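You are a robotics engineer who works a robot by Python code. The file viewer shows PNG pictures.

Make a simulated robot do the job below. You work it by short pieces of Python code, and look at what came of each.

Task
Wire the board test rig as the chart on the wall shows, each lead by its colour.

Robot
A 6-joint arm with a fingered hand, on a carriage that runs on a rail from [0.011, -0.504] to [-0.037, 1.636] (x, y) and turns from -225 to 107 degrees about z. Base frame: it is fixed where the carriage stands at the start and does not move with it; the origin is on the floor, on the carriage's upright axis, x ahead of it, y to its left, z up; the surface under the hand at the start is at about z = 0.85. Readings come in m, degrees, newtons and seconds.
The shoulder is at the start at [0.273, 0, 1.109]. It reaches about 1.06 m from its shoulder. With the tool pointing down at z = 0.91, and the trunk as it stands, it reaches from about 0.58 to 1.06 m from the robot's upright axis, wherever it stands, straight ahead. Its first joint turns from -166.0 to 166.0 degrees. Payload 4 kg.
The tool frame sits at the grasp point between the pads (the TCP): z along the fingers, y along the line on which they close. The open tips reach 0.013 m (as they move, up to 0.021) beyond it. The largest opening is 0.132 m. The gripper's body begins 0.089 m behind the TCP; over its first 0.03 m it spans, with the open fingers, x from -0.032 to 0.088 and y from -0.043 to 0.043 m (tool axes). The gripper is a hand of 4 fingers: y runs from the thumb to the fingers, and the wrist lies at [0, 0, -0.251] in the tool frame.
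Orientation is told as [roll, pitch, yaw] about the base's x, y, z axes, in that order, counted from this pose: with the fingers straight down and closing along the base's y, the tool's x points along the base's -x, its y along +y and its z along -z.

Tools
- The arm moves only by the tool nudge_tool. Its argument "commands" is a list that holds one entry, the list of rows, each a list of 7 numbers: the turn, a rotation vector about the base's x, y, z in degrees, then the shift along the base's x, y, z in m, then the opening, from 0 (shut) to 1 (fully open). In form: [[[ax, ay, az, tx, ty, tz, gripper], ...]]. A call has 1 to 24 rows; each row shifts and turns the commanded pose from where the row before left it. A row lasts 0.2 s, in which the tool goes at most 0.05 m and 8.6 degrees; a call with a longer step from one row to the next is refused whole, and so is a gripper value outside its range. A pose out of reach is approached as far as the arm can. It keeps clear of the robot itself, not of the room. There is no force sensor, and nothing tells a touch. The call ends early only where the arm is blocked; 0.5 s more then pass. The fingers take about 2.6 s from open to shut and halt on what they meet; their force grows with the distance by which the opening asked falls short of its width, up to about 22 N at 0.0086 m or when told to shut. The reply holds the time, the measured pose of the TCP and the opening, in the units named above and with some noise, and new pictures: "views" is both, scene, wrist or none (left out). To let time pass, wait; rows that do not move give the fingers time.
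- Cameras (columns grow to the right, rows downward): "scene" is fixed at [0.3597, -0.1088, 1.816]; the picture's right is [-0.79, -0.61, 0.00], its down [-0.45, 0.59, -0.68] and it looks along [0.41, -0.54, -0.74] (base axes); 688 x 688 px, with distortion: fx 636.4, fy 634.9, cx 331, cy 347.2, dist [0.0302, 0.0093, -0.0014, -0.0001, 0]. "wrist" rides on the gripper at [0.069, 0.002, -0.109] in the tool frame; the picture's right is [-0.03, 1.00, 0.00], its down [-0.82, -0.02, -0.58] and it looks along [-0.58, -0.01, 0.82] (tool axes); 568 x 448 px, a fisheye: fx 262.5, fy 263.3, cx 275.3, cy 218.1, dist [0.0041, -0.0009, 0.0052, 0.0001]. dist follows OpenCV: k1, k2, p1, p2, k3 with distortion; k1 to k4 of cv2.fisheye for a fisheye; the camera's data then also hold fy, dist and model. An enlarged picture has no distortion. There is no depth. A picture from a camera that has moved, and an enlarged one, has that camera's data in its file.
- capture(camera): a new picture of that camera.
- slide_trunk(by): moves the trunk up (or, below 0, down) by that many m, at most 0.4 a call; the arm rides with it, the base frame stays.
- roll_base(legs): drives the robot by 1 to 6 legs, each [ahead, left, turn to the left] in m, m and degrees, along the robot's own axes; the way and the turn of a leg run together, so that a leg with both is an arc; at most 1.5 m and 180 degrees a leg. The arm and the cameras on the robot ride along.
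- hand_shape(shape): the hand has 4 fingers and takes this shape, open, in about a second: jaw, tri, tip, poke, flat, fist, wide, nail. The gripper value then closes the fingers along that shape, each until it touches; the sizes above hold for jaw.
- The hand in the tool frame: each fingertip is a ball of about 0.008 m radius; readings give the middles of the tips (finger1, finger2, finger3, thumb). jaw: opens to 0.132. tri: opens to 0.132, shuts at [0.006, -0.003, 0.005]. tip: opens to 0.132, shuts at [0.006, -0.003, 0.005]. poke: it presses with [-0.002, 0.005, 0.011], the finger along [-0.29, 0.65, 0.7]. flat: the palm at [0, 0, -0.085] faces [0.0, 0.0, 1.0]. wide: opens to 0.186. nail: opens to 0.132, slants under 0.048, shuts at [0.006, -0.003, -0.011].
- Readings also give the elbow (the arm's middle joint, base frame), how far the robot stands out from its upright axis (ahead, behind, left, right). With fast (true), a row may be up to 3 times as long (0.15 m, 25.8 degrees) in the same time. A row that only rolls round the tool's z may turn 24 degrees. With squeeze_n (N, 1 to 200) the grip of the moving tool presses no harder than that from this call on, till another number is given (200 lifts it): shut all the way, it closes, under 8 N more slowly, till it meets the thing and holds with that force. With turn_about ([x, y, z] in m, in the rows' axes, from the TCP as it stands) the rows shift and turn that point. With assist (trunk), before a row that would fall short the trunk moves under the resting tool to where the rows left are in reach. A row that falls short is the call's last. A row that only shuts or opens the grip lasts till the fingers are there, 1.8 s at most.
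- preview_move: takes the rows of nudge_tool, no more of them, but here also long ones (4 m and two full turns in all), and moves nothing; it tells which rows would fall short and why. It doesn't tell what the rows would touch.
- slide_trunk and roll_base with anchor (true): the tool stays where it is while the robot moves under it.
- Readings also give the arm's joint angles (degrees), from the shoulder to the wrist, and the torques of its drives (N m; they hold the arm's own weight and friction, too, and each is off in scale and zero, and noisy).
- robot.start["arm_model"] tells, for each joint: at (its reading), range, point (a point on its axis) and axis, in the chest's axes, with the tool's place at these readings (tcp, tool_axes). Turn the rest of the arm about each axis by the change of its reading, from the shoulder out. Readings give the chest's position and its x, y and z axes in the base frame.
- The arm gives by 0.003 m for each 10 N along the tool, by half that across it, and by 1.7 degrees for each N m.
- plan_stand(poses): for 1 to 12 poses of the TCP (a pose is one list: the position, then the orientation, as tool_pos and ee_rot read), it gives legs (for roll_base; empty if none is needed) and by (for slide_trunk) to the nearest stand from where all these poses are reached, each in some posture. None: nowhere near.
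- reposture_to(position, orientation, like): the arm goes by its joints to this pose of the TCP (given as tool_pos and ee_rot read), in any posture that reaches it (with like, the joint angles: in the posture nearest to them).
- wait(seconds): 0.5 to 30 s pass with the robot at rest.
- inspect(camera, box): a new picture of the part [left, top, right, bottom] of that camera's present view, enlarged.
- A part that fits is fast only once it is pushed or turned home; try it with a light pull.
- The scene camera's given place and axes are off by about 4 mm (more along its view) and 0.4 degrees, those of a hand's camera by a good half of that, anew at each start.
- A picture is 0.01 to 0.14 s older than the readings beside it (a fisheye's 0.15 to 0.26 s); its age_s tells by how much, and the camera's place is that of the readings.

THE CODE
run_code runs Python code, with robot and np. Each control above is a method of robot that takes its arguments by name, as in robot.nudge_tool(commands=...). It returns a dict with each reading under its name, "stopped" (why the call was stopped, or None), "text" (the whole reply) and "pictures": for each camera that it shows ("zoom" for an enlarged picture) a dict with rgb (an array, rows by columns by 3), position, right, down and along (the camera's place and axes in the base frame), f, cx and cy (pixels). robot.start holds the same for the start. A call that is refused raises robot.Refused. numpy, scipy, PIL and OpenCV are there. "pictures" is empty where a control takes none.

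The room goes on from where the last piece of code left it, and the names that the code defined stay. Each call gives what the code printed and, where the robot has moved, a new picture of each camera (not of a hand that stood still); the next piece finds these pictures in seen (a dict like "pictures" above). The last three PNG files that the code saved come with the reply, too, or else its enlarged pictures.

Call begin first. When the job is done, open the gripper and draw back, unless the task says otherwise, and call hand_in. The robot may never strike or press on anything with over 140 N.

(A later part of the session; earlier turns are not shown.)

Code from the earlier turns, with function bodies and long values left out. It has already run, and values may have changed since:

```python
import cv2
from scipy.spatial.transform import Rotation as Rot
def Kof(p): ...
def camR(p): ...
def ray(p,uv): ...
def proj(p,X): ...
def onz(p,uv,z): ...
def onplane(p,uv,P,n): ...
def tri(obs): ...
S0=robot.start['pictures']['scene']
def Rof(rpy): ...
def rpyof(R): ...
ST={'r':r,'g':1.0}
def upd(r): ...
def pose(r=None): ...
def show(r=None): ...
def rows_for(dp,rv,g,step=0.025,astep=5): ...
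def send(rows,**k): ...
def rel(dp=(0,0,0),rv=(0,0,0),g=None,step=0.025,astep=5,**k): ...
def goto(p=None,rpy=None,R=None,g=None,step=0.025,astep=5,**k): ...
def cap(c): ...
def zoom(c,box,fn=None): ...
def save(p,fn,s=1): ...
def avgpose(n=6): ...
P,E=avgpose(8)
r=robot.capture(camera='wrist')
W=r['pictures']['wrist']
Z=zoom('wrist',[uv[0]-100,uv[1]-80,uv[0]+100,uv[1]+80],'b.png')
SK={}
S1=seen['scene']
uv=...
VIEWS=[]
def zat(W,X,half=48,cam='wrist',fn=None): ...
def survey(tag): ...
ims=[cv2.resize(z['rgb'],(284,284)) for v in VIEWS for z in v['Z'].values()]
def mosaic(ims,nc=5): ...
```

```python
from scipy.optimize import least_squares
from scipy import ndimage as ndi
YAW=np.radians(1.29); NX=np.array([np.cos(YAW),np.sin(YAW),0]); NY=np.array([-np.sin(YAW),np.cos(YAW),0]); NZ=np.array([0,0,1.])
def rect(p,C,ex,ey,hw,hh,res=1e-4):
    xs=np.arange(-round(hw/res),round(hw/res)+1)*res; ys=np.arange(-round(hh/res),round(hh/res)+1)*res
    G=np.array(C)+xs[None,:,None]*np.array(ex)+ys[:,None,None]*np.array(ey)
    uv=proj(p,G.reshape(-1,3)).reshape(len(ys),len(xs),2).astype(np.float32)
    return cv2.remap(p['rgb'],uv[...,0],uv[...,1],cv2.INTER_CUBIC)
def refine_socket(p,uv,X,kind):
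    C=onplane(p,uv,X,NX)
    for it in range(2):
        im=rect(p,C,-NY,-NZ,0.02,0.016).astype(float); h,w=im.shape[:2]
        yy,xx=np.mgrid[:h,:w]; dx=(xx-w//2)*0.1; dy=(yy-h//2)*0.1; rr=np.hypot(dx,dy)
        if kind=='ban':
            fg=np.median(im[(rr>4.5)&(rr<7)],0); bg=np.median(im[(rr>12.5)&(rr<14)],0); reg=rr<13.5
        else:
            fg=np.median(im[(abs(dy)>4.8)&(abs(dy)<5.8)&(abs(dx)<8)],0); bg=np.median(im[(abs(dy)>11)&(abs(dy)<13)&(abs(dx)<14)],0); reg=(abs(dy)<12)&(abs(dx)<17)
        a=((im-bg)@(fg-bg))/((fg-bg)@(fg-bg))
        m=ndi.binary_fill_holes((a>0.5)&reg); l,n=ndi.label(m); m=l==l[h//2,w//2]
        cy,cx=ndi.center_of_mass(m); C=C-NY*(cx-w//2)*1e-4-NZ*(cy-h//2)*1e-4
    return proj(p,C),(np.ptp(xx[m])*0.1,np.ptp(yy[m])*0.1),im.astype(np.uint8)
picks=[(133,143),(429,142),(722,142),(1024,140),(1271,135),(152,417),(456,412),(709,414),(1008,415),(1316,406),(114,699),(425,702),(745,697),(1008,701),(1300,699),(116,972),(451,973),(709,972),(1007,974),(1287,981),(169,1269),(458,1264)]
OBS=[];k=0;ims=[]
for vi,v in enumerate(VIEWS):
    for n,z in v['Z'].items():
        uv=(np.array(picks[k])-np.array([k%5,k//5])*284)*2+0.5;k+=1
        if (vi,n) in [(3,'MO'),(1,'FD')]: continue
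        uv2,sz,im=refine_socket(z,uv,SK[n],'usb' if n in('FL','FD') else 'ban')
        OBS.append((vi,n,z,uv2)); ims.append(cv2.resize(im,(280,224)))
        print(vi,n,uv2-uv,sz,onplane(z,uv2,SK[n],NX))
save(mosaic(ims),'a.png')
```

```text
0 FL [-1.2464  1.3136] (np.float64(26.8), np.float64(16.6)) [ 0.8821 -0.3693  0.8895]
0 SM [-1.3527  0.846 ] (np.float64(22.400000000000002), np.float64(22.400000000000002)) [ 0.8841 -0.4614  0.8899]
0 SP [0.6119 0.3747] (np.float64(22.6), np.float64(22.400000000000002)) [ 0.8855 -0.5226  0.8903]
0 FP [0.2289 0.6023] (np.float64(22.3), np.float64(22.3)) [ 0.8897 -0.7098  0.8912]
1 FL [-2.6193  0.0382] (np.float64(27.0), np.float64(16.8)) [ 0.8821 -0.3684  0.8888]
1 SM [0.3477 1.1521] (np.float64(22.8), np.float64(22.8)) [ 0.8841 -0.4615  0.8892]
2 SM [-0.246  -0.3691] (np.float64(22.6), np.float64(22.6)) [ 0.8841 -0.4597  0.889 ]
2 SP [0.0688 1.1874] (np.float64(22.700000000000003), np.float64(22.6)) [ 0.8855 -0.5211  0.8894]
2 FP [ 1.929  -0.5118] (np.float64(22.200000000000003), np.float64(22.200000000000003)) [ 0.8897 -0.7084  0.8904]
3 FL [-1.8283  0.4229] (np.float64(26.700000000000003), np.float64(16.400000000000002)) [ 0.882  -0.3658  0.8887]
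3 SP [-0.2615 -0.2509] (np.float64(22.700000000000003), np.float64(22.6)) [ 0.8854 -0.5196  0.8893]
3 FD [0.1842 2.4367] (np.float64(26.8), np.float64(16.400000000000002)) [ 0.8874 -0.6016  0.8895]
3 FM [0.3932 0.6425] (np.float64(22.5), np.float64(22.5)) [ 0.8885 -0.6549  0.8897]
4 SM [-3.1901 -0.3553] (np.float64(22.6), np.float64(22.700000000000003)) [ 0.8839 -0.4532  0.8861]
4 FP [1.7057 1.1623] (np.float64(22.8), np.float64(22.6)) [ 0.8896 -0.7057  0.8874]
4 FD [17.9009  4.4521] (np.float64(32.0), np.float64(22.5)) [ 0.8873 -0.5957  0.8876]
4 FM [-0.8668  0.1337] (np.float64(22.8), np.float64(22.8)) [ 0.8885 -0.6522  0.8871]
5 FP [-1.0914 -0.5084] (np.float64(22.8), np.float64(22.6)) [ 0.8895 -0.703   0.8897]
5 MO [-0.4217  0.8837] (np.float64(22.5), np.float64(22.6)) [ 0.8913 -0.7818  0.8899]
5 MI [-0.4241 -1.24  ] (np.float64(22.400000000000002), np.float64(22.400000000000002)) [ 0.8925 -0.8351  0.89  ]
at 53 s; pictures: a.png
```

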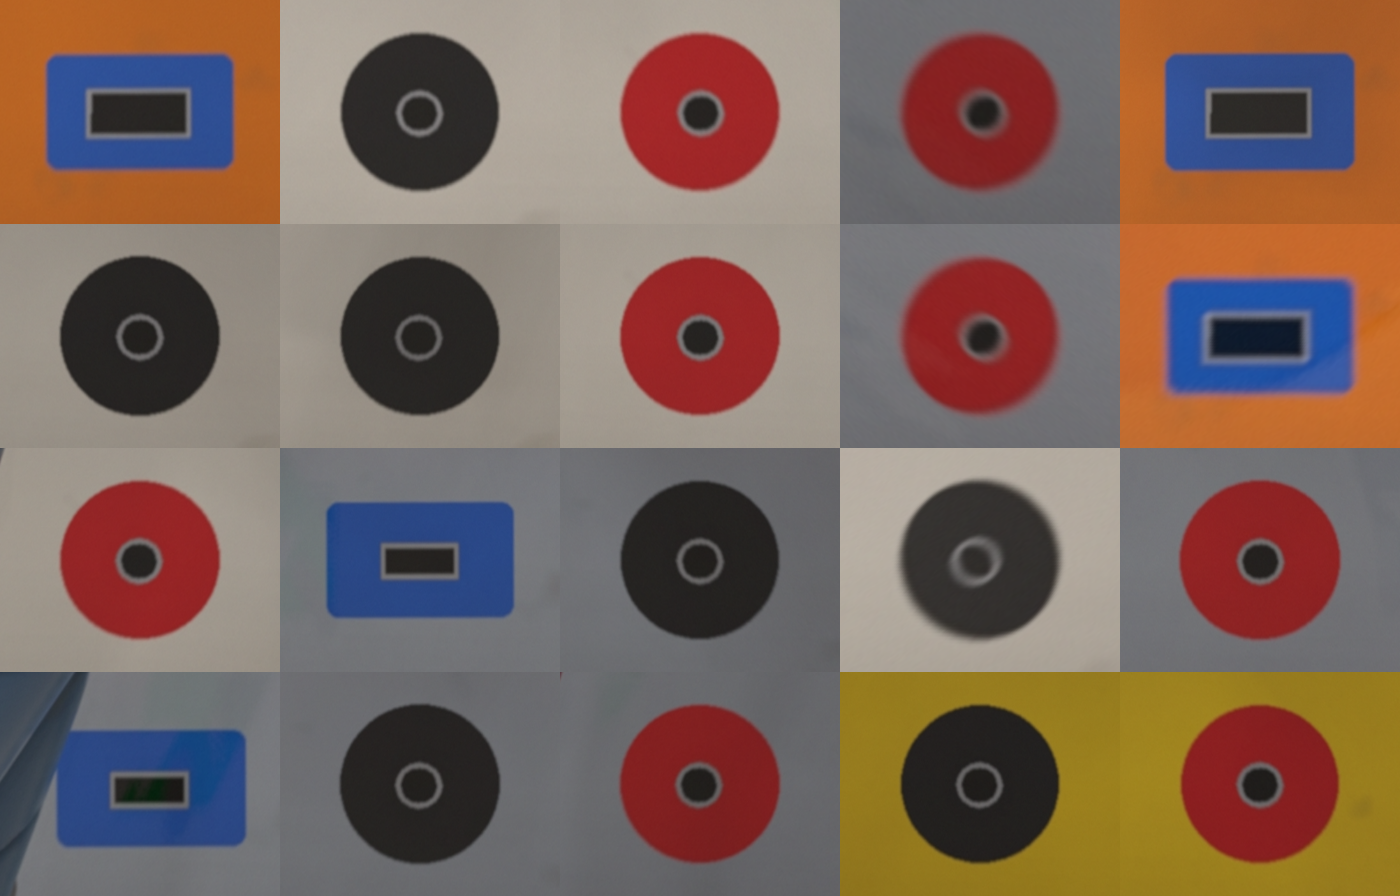

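```python
OBS=[o for o in OBS if (o[0],o[1])!=(4,'FD')]
names=list(SK)
def corr(p,m,dv=None):
    q=dict(p); R=camR(p); pos=np.array(p['position'])+R@m[:3]; R=R@Rot.from_rotvec(m[3:6]).as_matrix()
    if dv is not None:
        pos=pos+dv[:3]; R=Rot.from_rotvec(dv[3:]).as_matrix()@R
    q['position']=pos;q['right'],q['down'],q['along']=R.T; return q
def bundle(sp=0.001,sa=0.1):
    nv=len(VIEWS)
    def un(x): return x[:6],x[6:6+6*nv].reshape(nv,6),x[6+6*nv:].reshape(-1,3)
    def res(x):
        m,dv,X=un(x); out=[m[:3]/0.002,m[3:]/np.radians(0.25),(dv[:,:3]/sp).ravel(),(dv[:,3:]/np.radians(sa)).ravel()]
        for vi,n,z,uv in OBS:
            o,d=ray(corr(z,m,dv[vi]),uv); v=X[names.index(n)]-o
            out.append(np.cross(d,v/np.linalg.norm(v))/0.0006)
        Xa=X; out.append((Xa[:,2]-Xa[:,2].mean())/0.0003); out.append((Xa@NX-(Xa@NX).mean())/0.001)
        return np.concatenate(out)
    x0=np.r_[np.zeros(6+6*nv),np.array([SK[n] for n in names]).ravel()]
    s=least_squares(res,x0,x_scale=1e-3); m,dv,X=un(s.x)
    print('cost',s.cost,'mount mm',m[:3]*1e3,'deg',np.degrees(m[3:]))
    print(np.c_[dv[:,:3]*1e3,np.degrees(dv[:,3:])])
    for n,x in zip(names,X): print(n,x,'along',x@NX,'lat',x@NY)
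    return m,dv,X
m,dv,X=bundle()
m,dv,X=bundle(0.0002,0.05)
```

```text
cost 2.4813469173001725 mount mm [ 0.0014 -0.4686 -0.4197] deg [0.0445 0.099  0.1674]
[[-0.2349  0.1588 -0.4029  0.041   0.0218  0.0005]
 [ 0.5859 -0.3733 -0.119  -0.0059 -0.0091 -0.0141]
 [-0.8446  0.0325  0.1082 -0.0069  0.0172 -0.0311]
 [-0.1967  0.3767  0.0337 -0.007   0.003   0.0522]
 [ 0.7693  0.0683  0.6504  0.0166 -0.0353 -0.0105]
 [-0.0789 -0.263  -0.2704 -0.0146  0.0097 -0.003 ]]
FL [ 0.8774 -0.37    0.8921] along 0.8688268328852643 lat -0.38965368434369996
SM [ 0.8793 -0.4605  0.8922] along 0.8687021503620932 lat -0.4801682495684633
SP [ 0.8807 -0.5205  0.8923] along 0.8687500777607505 lat -0.5402278086720927
FP [ 0.885  -0.7047  0.8922] along 0.8688906055369795 lat -0.7244513986835671
MO [ 0.8866 -0.7818  0.8922] along 0.8687710566488057 lat -0.801577864778181
MI [ 0.8876 -0.8339  0.8922] along 0.8686130450318658 lat -0.8536491957454037
FD [ 0.8826 -0.6007  0.8922] along 0.868881455468314 lat -0.6203789227224183
FM [ 0.8837 -0.6528  0.8922] along 0.8687991964516482 lat -0.6725350830894204
cost 17.21231520592697 mount mm [-0.1619 -1.3033 -1.5027] deg [0.1477 0.0373 0.2496]
[[-0.0402  0.103  -0.0589  0.0384  0.0207  0.0306]
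 [ 0.1924 -0.173   0.1531 -0.0236 -0.0538 -0.0343]
 [-0.3311 -0.0111 -0.1408 -0.0097  0.0718 -0.029 ]
 [-0.0796  0.1548 -0.019   0.0146  0.0145  0.0589]
 [ 0.3426  0.0433  0.2525  0.0125 -0.093  -0.0164]
 [-0.0841 -0.1169 -0.1869 -0.0345  0.0463 -0.0125]]
FL [ 0.8765 -0.3701  0.8918] along 0.8679283917574865 lat -0.38975990882343464
SM [ 0.878  -0.461   0.8921] along 0.8673927657331242 lat -0.4806066209025776
SP [ 0.8795 -0.521   0.892 ] along 0.8675188142705887 lat -0.5407026117545894
FP [ 0.8833 -0.7052  0.892 ] along 0.8672024728511899 lat -0.7248701720718461
MO [ 0.885  -0.7822  0.892 ] along 0.8672083197698115 lat -0.8019041780762618
MI [ 0.886  -0.8343  0.8919] along 0.8669710730156747 lat -0.8540154163601452
FD [ 0.8811 -0.6012  0.892 ] along 0.8673763493193787 lat -0.6209293696311275
FM [ 0.882  -0.6533  0.8921] along 0.8670474312272346 lat -0.673004803297659
at 53 s; pictures: none, as the robot has not moved
```

```python
MOUNT=np.r_[0,-0.0008,-0.0008,np.radians([0.08,0.08,0.2])]
m,dv,X=bundle(0.0006,0.07); MOUNT=m.copy()
for n,x in zip(names,X): SK[n]=x.copy()
FACE=np.mean(X@NX); print(FACE)
ims=[]
for vi,n in [(1,'SM'),(3,'FD'),(5,'MO'),(1,'FL')]:
    z=corr(VIEWS[vi]['Z'][n],m,dv[vi]); im=rect(z,SK[n]-[0,0,0.02],-NY,-NZ,0.017,0.035).copy()
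    for k in range(0,700,50): cv2.line(im,(0,k),(12,k),(255,255,255),1); cv2.putText(im,'%.3f'%(SK[n][2]+0.015-k*1e-4),(14,k+4),0,0.4,(0,255,0),1)
    ims.append(im)
save(np.hstack(ims),'a.png')
def W_():
    return corr(cap('wrist'),MOUNT)
def Z_(X,half=48,fn=None,W=None):
    W=W or W_(); return corr(zat(W,X,half,'wrist',fn),MOUNT)
goto([0.78,-0.63,0.92],[0,0,1.3]); r=upd(robot.wait(seconds=0.5)); show()
Wa=W_(); PL={}
PL['gL']=onz(S0,(290,435),0.857);PL['gR']=onz(S0,(324,420),0.857)
Za=Z_([0.80,-0.64,0.857],fn='b.png',W=Wa); Zb=Z_([0.805,-0.585,0.857],fn='c.png',W=Wa)
```

```text
cost 5.0323594126762385 mount mm [-0.0085 -0.8149 -0.8263] deg [0.0819 0.0902 0.1931]
[[-0.1766  0.1533 -0.2751  0.0361  0.0208  0.0074]
 [ 0.4531 -0.3409  0.0356 -0.0086 -0.0147 -0.0163]
 [-0.726   0.0057 -0.0101 -0.0085  0.0237 -0.0254]
 [-0.1649  0.3532  0.0127 -0.004   0.0042  0.047 ]
 [ 0.7114  0.0756  0.522   0.011  -0.0418 -0.0107]
 [-0.097  -0.2469 -0.2852 -0.017   0.0144 -0.005 ]]
FL [ 0.877 -0.37   0.892] along 0.8684221382402103 lat -0.38960416395723924
SM [ 0.8788 -0.4606  0.8922] along 0.8681682969599259 lat -0.4802307241193077
SP [ 0.8802 -0.5206  0.8922] along 0.8682266134162151 lat -0.5402904954138038
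FP [ 0.8844 -0.7048  0.8921] along 0.8682687205364399 lat -0.7244986407745682
MO [ 0.886  -0.7819  0.8921] along 0.8681322949061451 lat -0.8016144915170684
MI [ 0.8869 -0.8339  0.8921] along 0.8679440448771019 lat -0.8536845379289882
FD [ 0.882  -0.6007  0.8921] along 0.8682888052345366 lat -0.6204525173767086
FM [ 0.8831 -0.6529  0.8921] along 0.868157760479791 lat -0.6725930508865124
0.8682010843312957
t 55.7 p [0.7806, -0.6267, 0.9232] rpy [-0.1, 0.0, 1.2] w 0.1319 q [20.7, 32.9, 0.0, 108.6, -0.1, 38.4, -111.1]
at 56 s; pictures: scene, wrist, a.png, b.png, c.png
```

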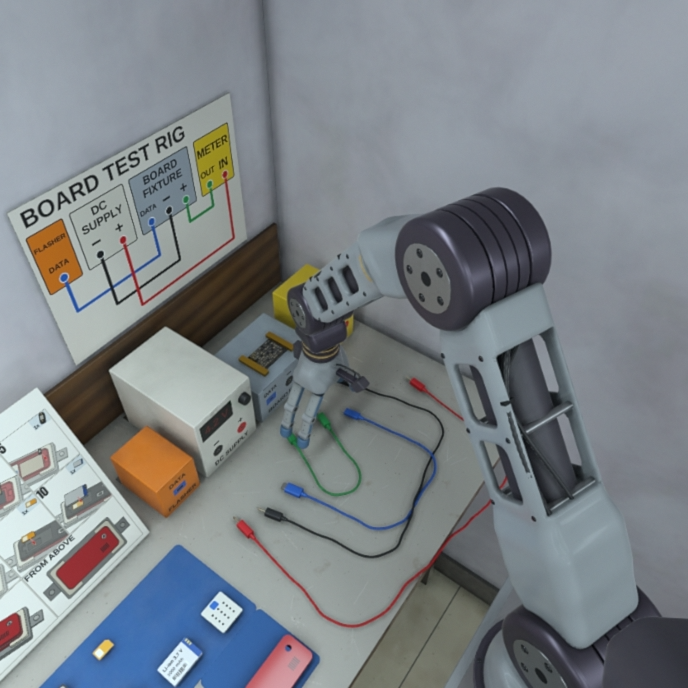

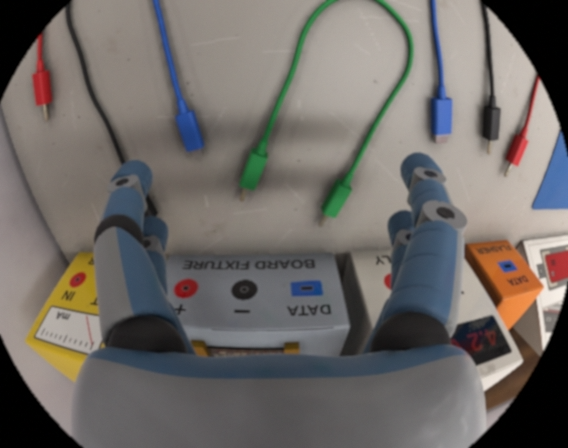

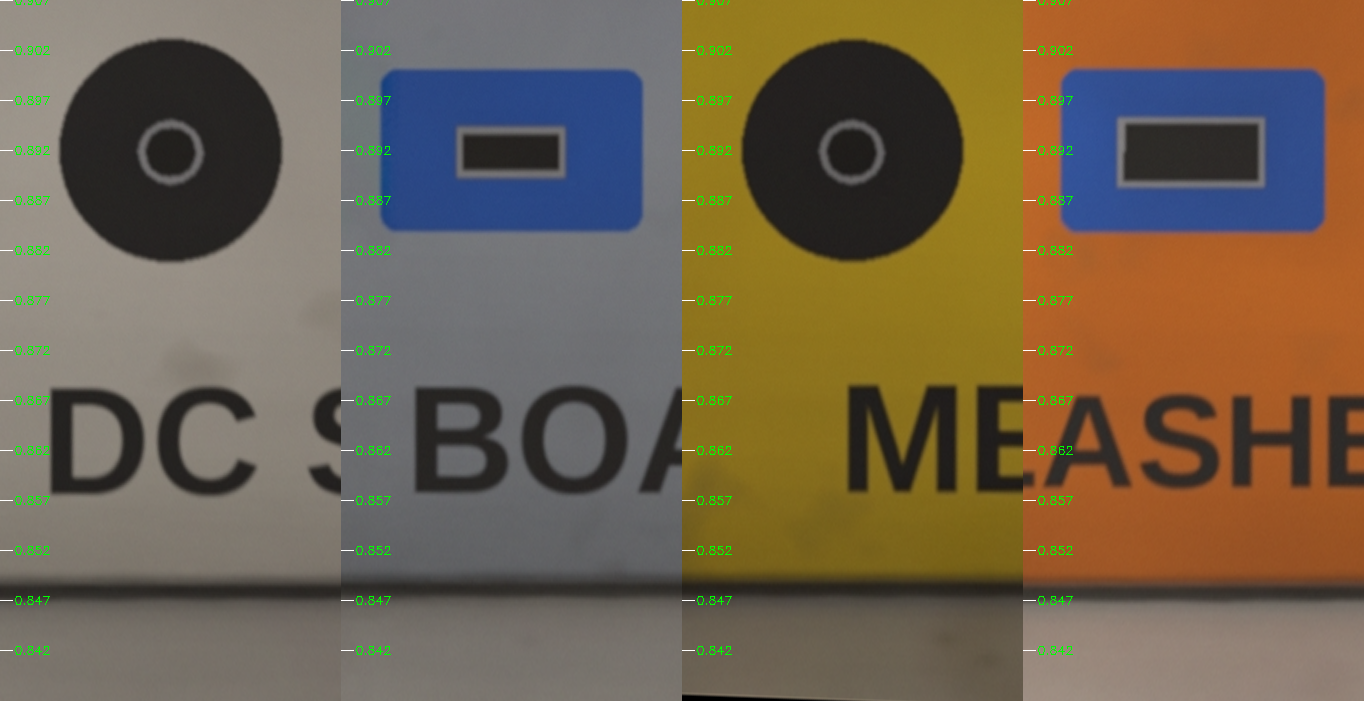

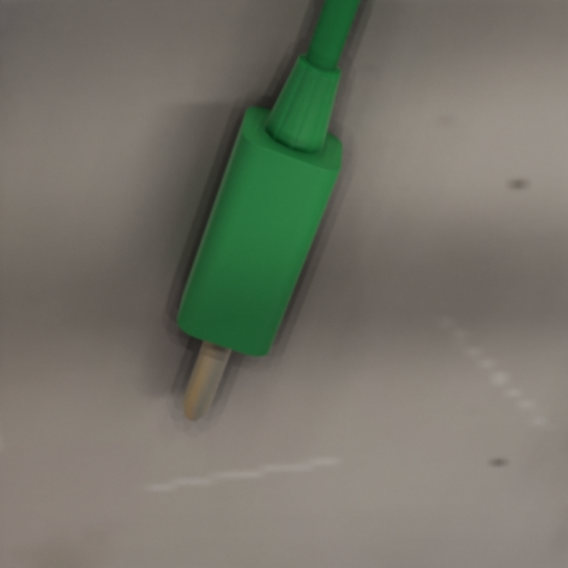

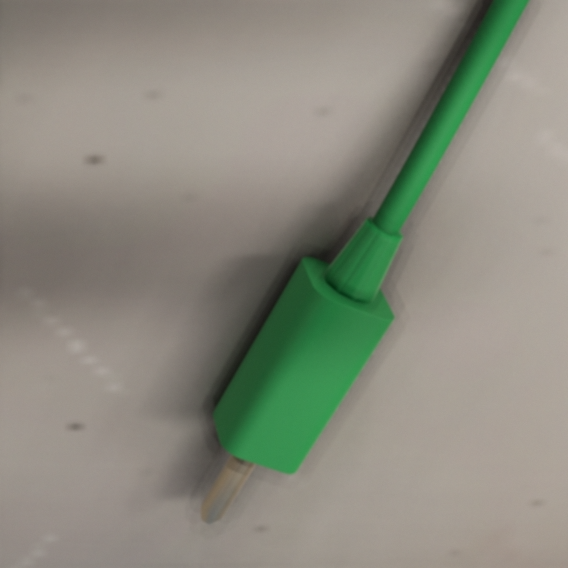

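```python
TZ=0.847
def topview(z,C,hw=0.025,hh=0.04,grid=True):
    # image: up = +x, right = -y
    im=rect(z,C,[0,-1,0],[-1,0,0],hw,hh).copy(); h,w=im.shape[:2]
    if grid:
        for x in np.arange(np.ceil((C[0]-hh)*100),np.floor((C[0]+hh)*100)+1)/100:
            k=int(round(h//2-(x-C[0])*1e4)); cv2.line(im,(0,k),(10,k),(255,255,0),1); cv2.putText(im,'%.2f'%x,(12,k+4),0,0.4,(255,255,0),1)
        for y in np.arange(np.ceil((C[1]-hw)*100),np.floor((C[1]+hw)*100)+1)/100:
            k=int(round(w//2-(y-C[1])*1e4)); cv2.line(im,(k,0),(k,10),(255,255,0),1); cv2.putText(im,'%.2f'%y,(k-18,22),0,0.4,(255,255,0),1)
    return im
goto([0.79,-0.645,0.92],[0,25,1.3]); upd(robot.wait(seconds=0.5)); show()
Wb=W_(); Zc=Z_([0.80,-0.64,0.853],W=Wb); Zc2=Z_([0.765,-0.68,0.853],W=Wb)
goto([0.80,-0.67,0.93],[25,0,1.3]); upd(robot.wait(seconds=0.5)); show()
Wc=W_(); Zd=Z_([0.80,-0.64,0.853],W=Wc)
goto([0.78,-0.65,0.93],[0,0,1.3]); show()
C=[0.795,-0.64,0.853]
save(np.hstack([topview(z,C) for z in (Za,Zc,Zd)]),'a.png')
save(np.hstack([Zc['rgb'],Zd['rgb'],Zc2['rgb']]),'b.png')
```

```text
t 57.8 p [0.7909, -0.647, 0.9181] rpy [0.0, 24.6, 1.1] w 0.1319 q [18.7, 47.1, 0.0, 85.0, -8.3, 71.5, -104.9]
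t 60.0 p [0.8012, -0.6702, 0.9307] rpy [25.0, 0.1, 1.8] w 0.1319 q [33.0, 43.1, 0.0, 91.2, 23.1, 62.4, -137.9]
t 61.7 p [0.78, -0.6476, 0.9316] rpy [0.2, -0.3, 1.1] w 0.1319 q [23.0, 32.8, 0.0, 107.3, 0.5, 39.9, -113.9]
at 62 s; pictures: scene, wrist, a.png, b.png
```

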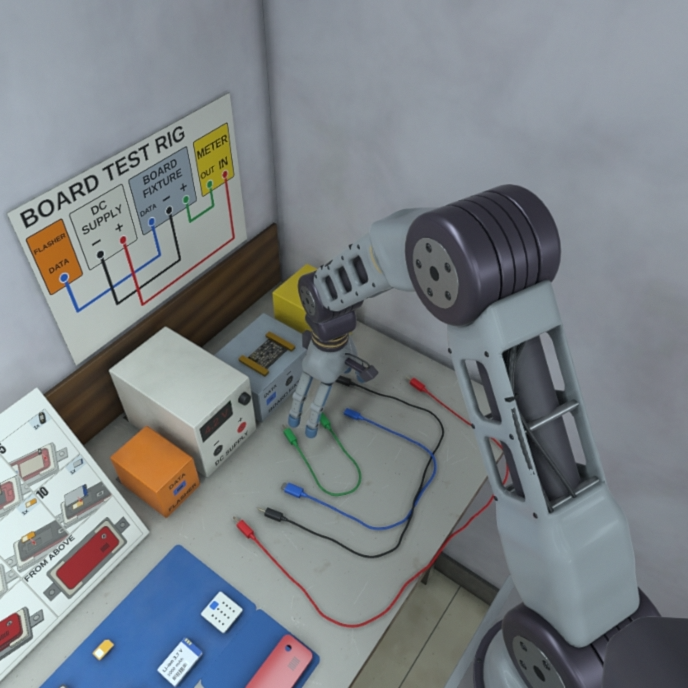

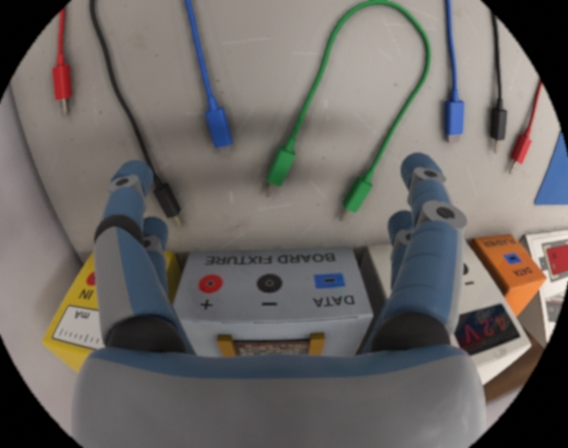

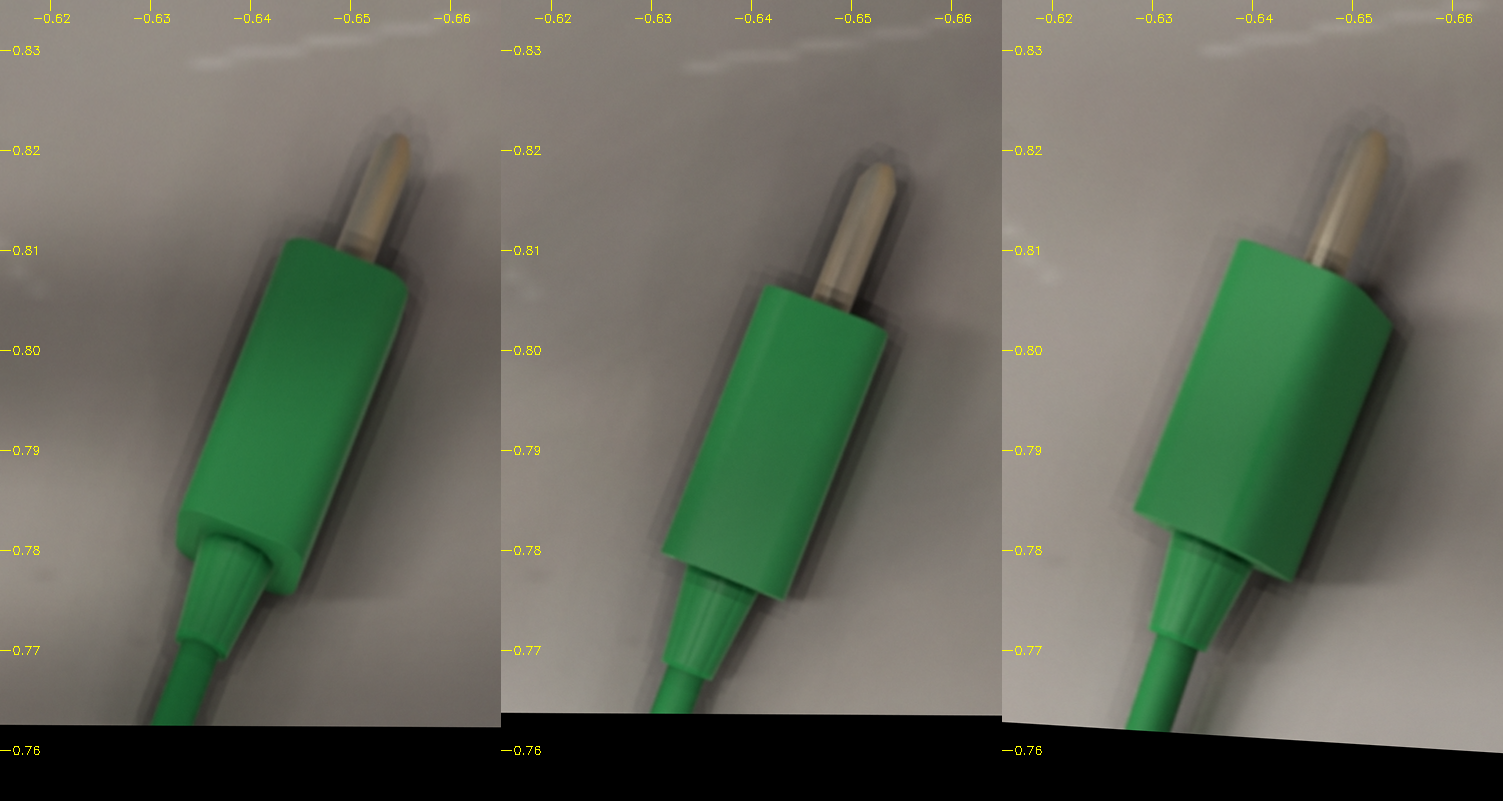

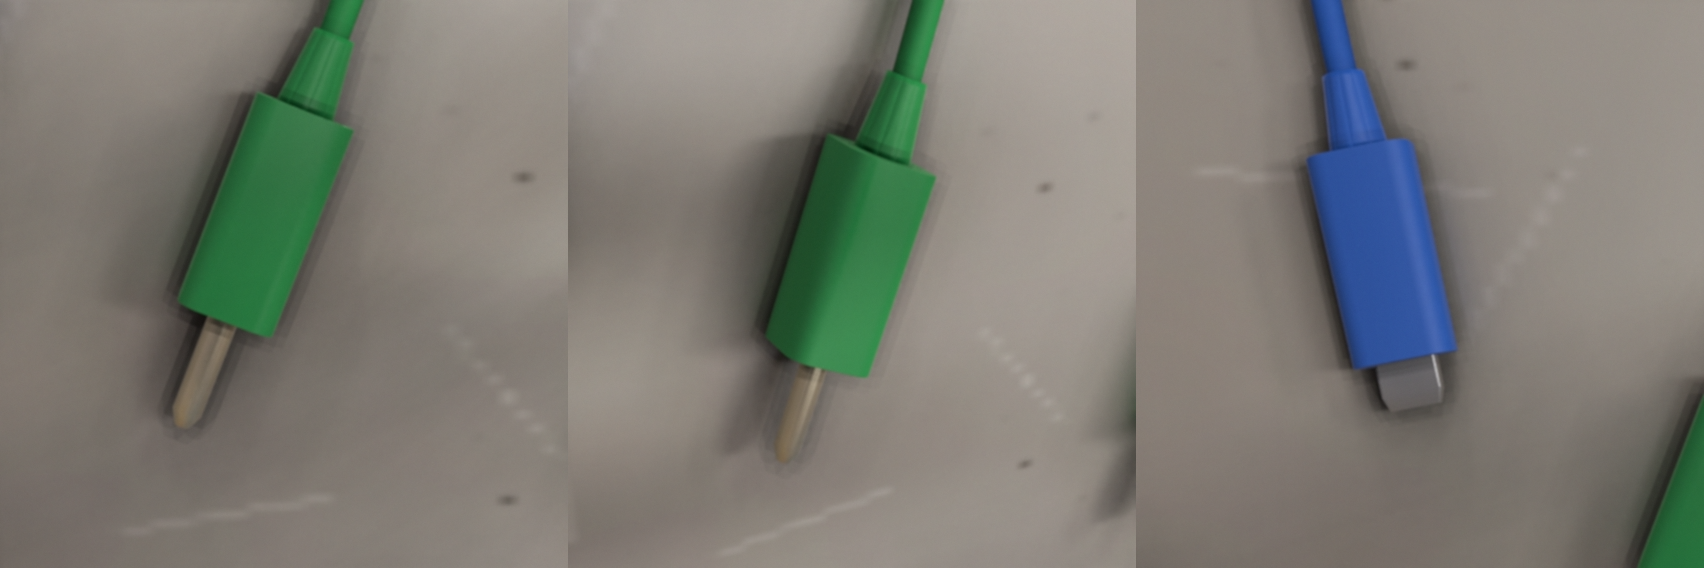

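```python
goto([0.70,-0.42,1.10],[0,0,1.3])
goto([0.66,-0.40,1.20],[-35,-40,-35],astep=6); show()
ims=[];ims2=[]
for sh in ['jaw','nail']:
    upd(robot.hand_shape(shape=sh)); rel(g=0.1); r=rel(g=0.1); print(sh,r['fingertips'],r['grip_width'])
    p,R=pose(); S=cap('scene'); uv=proj(S,p-0.035*R[:,2]); z=zoom('scene',[uv[0]-70,uv[1]-70,uv[0]+70,uv[1]+70]); ims.append(z['rgb'])
    z=zoom('wrist',[175,110,375,310]); ims2.append(z['rgb'])
save(np.hstack(ims),'a.png'); save(np.hstack(ims2),'b.png')
```

```text
t 67.4 p [0.6637, -0.4003, 1.2011] rpy [-35.0, -39.6, -34.9] w 0.1319 q [-33.4, 6.4, 0.0, 115.7, -44.1, 87.5, 6.0]
jaw [[0.0179, 0.0145, 0.0047], [-0.0183, 0.0157, 0.0054], [-0.0183, -0.0141, 0.0053], [0.017, -0.0138, 0.0047]] 0.012
nail [[0.0183, 0.0143, -0.0115], [-0.0189, 0.0143, -0.0107], [-0.0182, -0.0141, -0.0114], [0.0183, -0.0153, -0.0105]] 0.0124
at 76 s; pictures: scene, wrist, a.png, b.png
```

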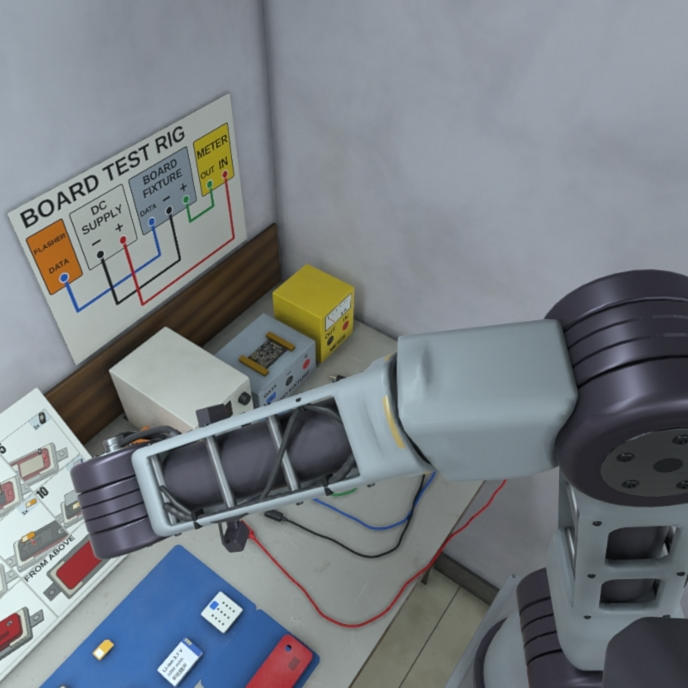

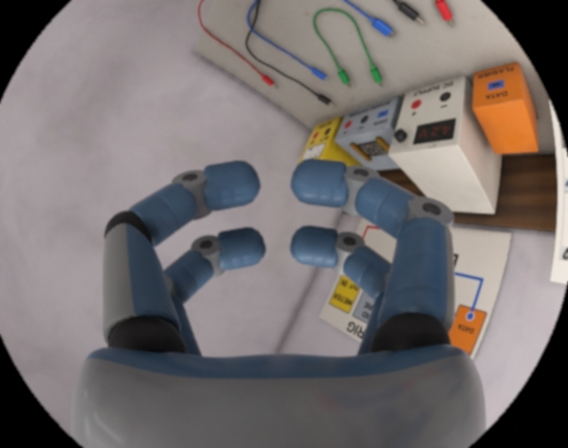

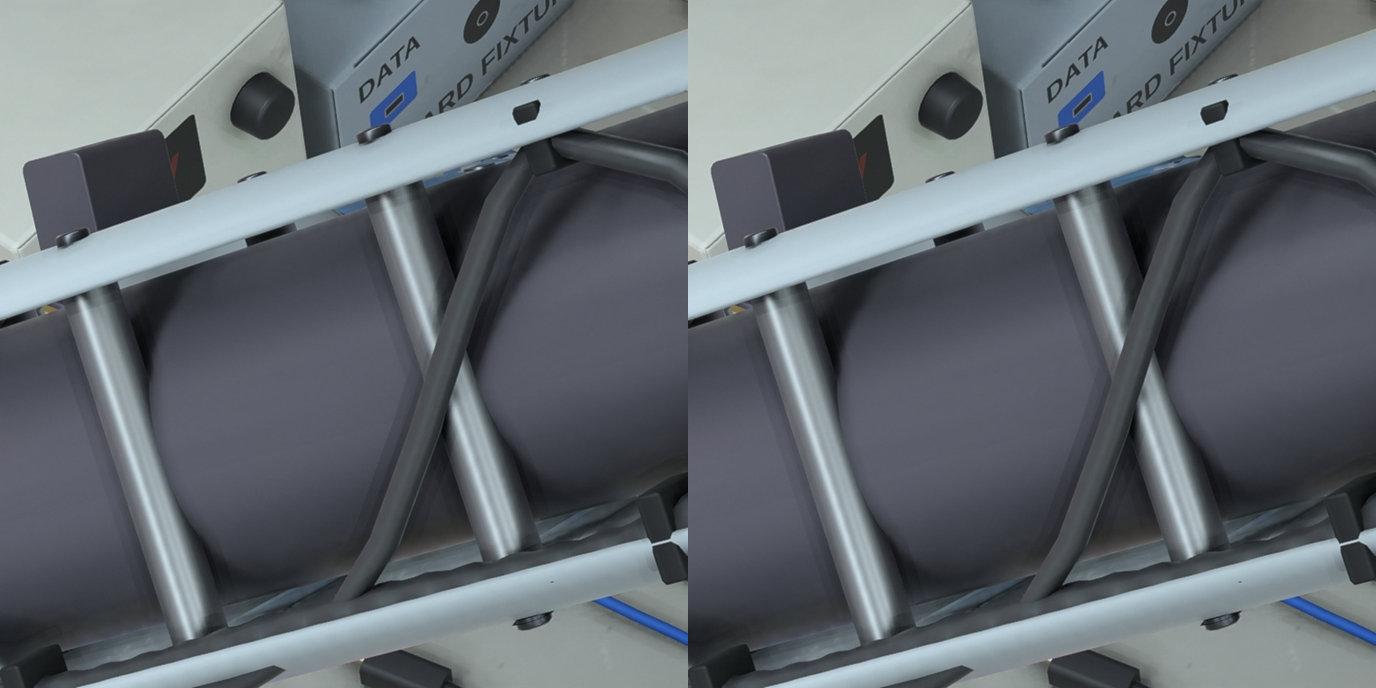

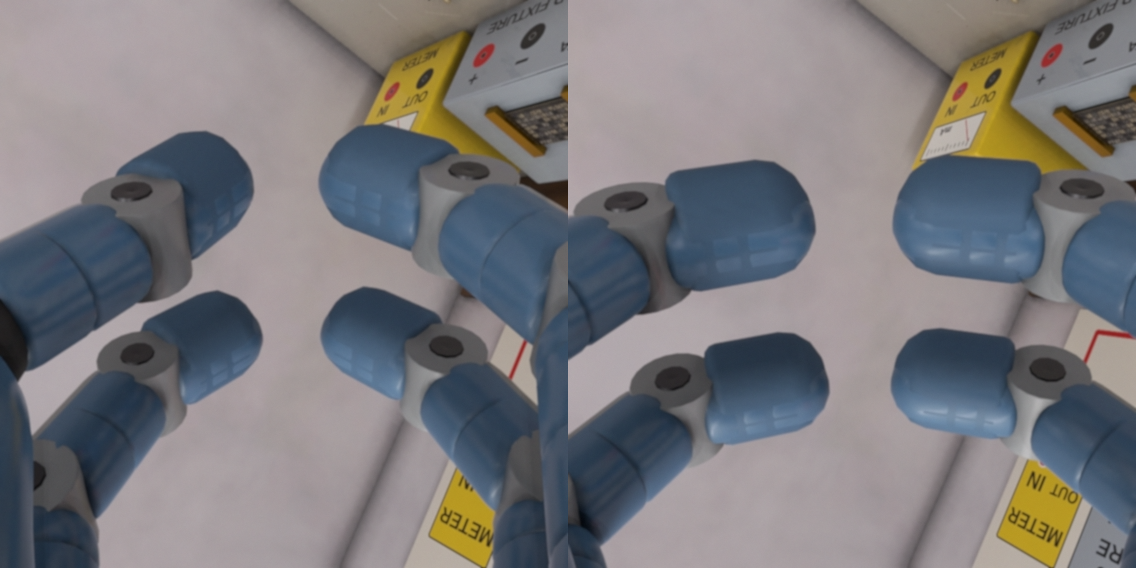

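```python
upd(robot.hand_shape(shape='jaw')); ST['g']=1.0
goto([0.70,-0.50,1.10],[0,0,1.3],astep=6)
goto([0.76,-0.55,0.96],[0,-10,1.3]); upd(robot.wait(seconds=0.5)); show()
Wk=W_(); save(Wk,'a.png',2)
Zk=Z_([0.875,-0.53,0.95],half=70,fn='b.png',W=Wk)
p0=pose()[0]; tot=np.zeros(3)
for d in [(0,0,-0.001)]*4+[(0,0,0.001)]*4+[(0,0.001,0)]*3+[(0,-0.001,0)]*3+[(0.001,0,0)]*3+[(-0.001,0,0)]*3:
    r=rel(d); tot+=d; print(tot*1e3,(pose()[0]-p0)*1e3,r['ee_rot'],r['joint torques'],r['time'])
```

```text
t 82.2 p [0.7609, -0.5508, 0.9599] rpy [-0.3, -9.8, 1.3] w 0.1307 q [14.3, 21.7, 0.0, 122.2, 5.0, 26.6, -109.2]
[ 0.  0. -1.] [-0.1  0.   0. ] [-0.3, -9.8, 1.3] [-0.66, -20.15, -1.79, -6.92, -0.01, -0.41, 0.0] 82.4
[ 0.  0. -2.] [ 1.   0.6 -0.1] [-0.3, -9.8, 1.3] [-0.86, -19.87, -2.02, -6.56, 0.04, -0.5, -0.03] 82.9
[ 0.  0. -3.] [-1.8  0.7 -3.7] [-0.3, -9.8, 1.3] [-1.0, -19.79, -1.86, -6.57, -0.07, -0.49, 0.0] 83.3
[ 0.  0. -4.] [-0.8 -0.4 -4.7] [-0.3, -9.8, 1.3] [-0.69, -19.94, -1.73, -6.62, 0.08, -0.53, -0.03] 83.7
[ 0.  0. -3.] [-0.6 -0.8 -2.6] [-0.3, -9.8, 1.3] [-0.6, -19.64, -1.61, -6.81, 0.07, -0.33, -0.06] 84.2
[ 0.  0. -2.] [-1.6 -0.5 -1.6] [-0.3, -9.8, 1.3] [-1.31, -19.91, -1.78, -6.77, -0.09, -0.43, 0.03] 84.7
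[ 0.  0. -1.] [-0.3  0.5 -2. ] [-0.3, -9.8, 1.3] [-0.95, -19.97, -2.04, -7.04, -0.09, -0.35, 0.07] 85.2
[0. 0. 0.] [-0.4  0.2 -1.7] [-0.3, -9.8, 1.3] [-0.93, -19.9, -1.97, -7.11, -0.09, -0.36, -0.01] 85.6
[0. 1. 0.] [-0.6  0.5  0.6] [-0.3, -9.8, 1.3] [-0.82, -19.4, -1.86, -6.89, -0.14, -0.32, 0.0] 86.3
[0. 2. 0.] [-0.5  0.6  0.6] [-0.3, -9.8, 1.3] [-0.73, -19.82, -1.65, -6.81, 0.04, -0.46, 0.01] 86.5
[0. 3. 0.] [-1.7  3.2 -0.6] [-0.3, -9.8, 1.3] [-0.83, -20.16, -1.66, -7.06, -0.04, -0.35, 0.0] 87.1
[0. 2. 0.] [-1.6  1.6 -0.5] [-0.3, -9.8, 1.3] [-0.72, -19.65, -1.79, -6.88, 0.05, -0.34, -0.02] 87.4
[0. 1. 0.] [ 0.5  0.3 -0.3] [-0.3, -9.8, 1.3] [-0.62, -19.76, -1.62, -7.02, 0.05, -0.34, -0.03] 87.8
[0. 0. 0.] [-0.8 -0.4 -1. ] [-0.3, -9.8, 1.3] [-0.54, -20.17, -1.75, -6.56, 0.09, -0.47, -0.03] 88.3
[1. 0. 0.] [ 0.4 -0.2 -0.4] [-0.3, -9.8, 1.3] [-1.19, -19.86, -1.9, -7.13, -0.11, -0.33, 0.02] 88.7
[2. 0. 0.] [ 2.1 -1.1 -0.5] [-0.3, -9.8, 1.3] [-1.14, -19.98, -1.76, -7.05, -0.09, -0.36, 0.01] 89.1
[3. 0. 0.] [ 2.6  1.  -0.8] [-0.3, -9.8, 1.3] [-0.97, -19.59, -1.68, -6.98, -0.07, -0.34, 0.03] 89.7
[2. 0. 0.] [ 2.6  1.  -0.8] [-0.3, -9.8, 1.3] [-0.87, -19.69, -1.62, -6.77, 0.01, -0.4, -0.02] 90.0
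[1. 0. 0.] [ 1.2 -0.8 -0.2] [-0.3, -9.8, 1.3] [-0.53, -20.18, -1.83, -6.65, 0.06, -0.5, -0.07] 90.5
[0. 0. 0.] [-0.5 -1.4 -1.4] [-0.3, -9.8, 1.3] [-0.74, -19.9, -1.78, -6.7, 0.03, -0.46, -0.03] 91.0
at 91 s; pictures: scene, wrist, a.png, b.png
```

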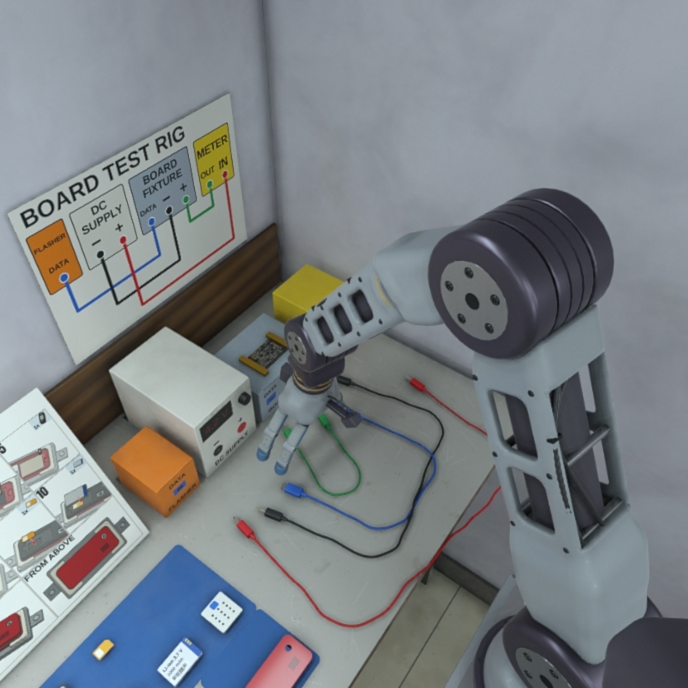

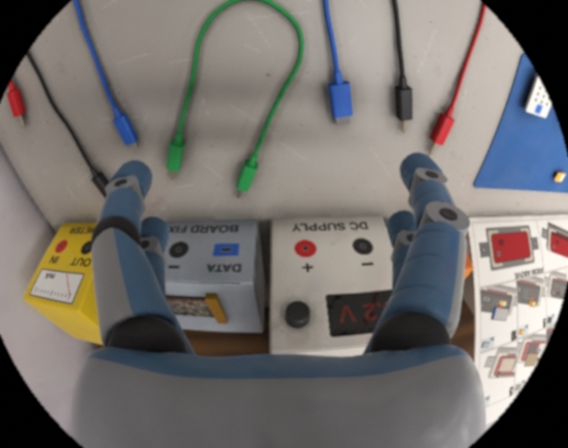

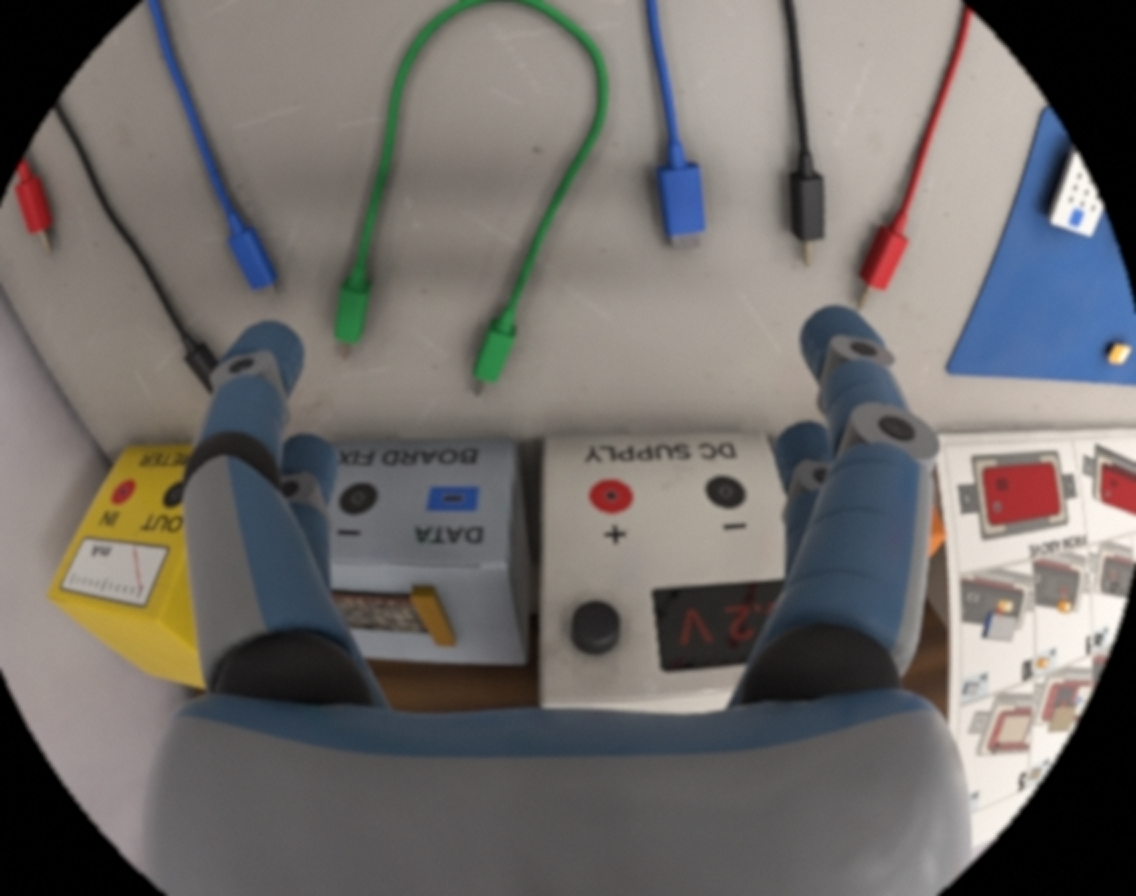

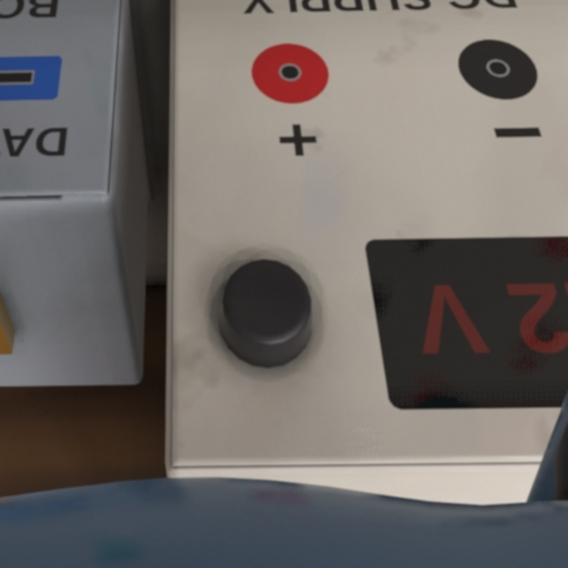

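```python
print('supply top',onplane(Zk,(300,466),SK['SP'],NX),'knob base c',onplane(Zk,(265,322),SK['SP'],NX),onplane(Zk,(219,322),SK['SP'],NX),onplane(Zk,(265,366),SK['SP'],NX))
for d in (0.008,0.012,0.016): print(d,onplane(Zk,(267,299),SK['SP']-d*NX,NX))
print('fixture top',onplane(Zk,(60,197),SK['SP'],NX))
print('meter top',onplane(Wk,(80,319),SK['SP'],NX))
print('wall',[onz(Wa,uv,TZ) for uv in [(3,95),(30,195),(62,260)]])
Wref=W_(); Xs=SK['SP']; box=None
def sockpix(z,X,kind='ban',uv=None):
    uv=proj(z,X) if uv is None else uv
    return refine_socket(z,uv,X,kind)[0]
uv=proj(Wref,Xs); box=[uv[0]-48,uv[1]-48,uv[0]+48,uv[1]+48]
z0=corr(zoom('wrist',box),MOUNT); P0=onplane(z0,sockpix(z0,Xs),Xs,NX); tot=np.zeros(3)
for d in [(0,0,0)]+[(0,0,-0.0005)]*4+[(0,0,0.0005)]*4+[(0,0.0005,0)]*4+[(0,-0.0005,0)]*4+[(0.0005,0,0)]*3+[(-0.0005,0,0)]*3:
    r=rel(d); robot.wait(seconds=0.5); tot+=d
    z=corr(zoom('wrist',box),MOUNT); u=sockpix(z,Xs); P=onplane(z0,u,Xs,NX)
    print(tot*1e3,(P0-P)[1:]*1e3)
```

```text
supply top [ 0.8803 -0.5267  0.9968] knob base c [ 0.8804 -0.5319  0.9661] [ 0.8807 -0.5427  0.9659] [ 0.8804 -0.5326  0.9761]
0.008 [ 0.8724 -0.5318  0.9642]
0.012 [ 0.8684 -0.5322  0.9661]
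0.016 [ 0.8644 -0.5326  0.9679]
fixture top [ 0.8816 -0.5832  0.9321]
meter top [ 0.8853 -0.7465  0.9856]
wall [array([ 0.6921, -0.8959,  0.847 ]), array([ 0.8081, -0.9081,  0.847 ]), array([ 0.9081, -0.911 ,  0.847 ])]
[0. 0. 0.] [-0.0005 -1.0413]
[ 0.   0.  -0.5] [-0.5078 -1.6608]
[ 0.  0. -1.] [-0.5024 -2.6524]
[ 0.   0.  -1.5] [-0.5004 -2.6471]
[ 0.  0. -2.] [ 0.8924 -2.4862]
[ 0.   0.  -1.5] [ 0.3482 -3.0924]
[ 0.  0. -1.] [ 0.3388 -2.0671]
[ 0.   0.  -0.5] [ 0.3319 -2.0858]
[0. 0. 0.] [ 0.8517 -0.4539]
[0.  0.5 0. ] [ 0.8442 -0.4685]
[0. 1. 0.] [ 1.7216 -0.9237]
[0.  1.5 0. ] [1.3458 0.1562]
[0. 2. 0.] [2.233  0.6581]
[0.  1.5 0. ] [ 2.205 -0.373]
[0. 1. 0.] [ 1.7092 -0.9882]
[0.  0.5 0. ] [ 0.8207 -0.5392]
[0. 0. 0.] [-0.5953 -0.7216]
[0.5 0.  0. ] [-0.5161 -0.7136]
[1. 0. 0.] [-0.0144 -0.0887]
[1.5 0.  0. ] [-0.0409 -0.0821]
[1. 0. 0.] [-0.041   0.9351]
[0.5 0.  0. ] [ 0.2749 -0.1244]
[0. 0. 0.] [ 0.263  -0.1414]
at 112 s; pictures: scene, wrist, 209_zoom.png, 212_zoom.png, 215_zoom.png
```

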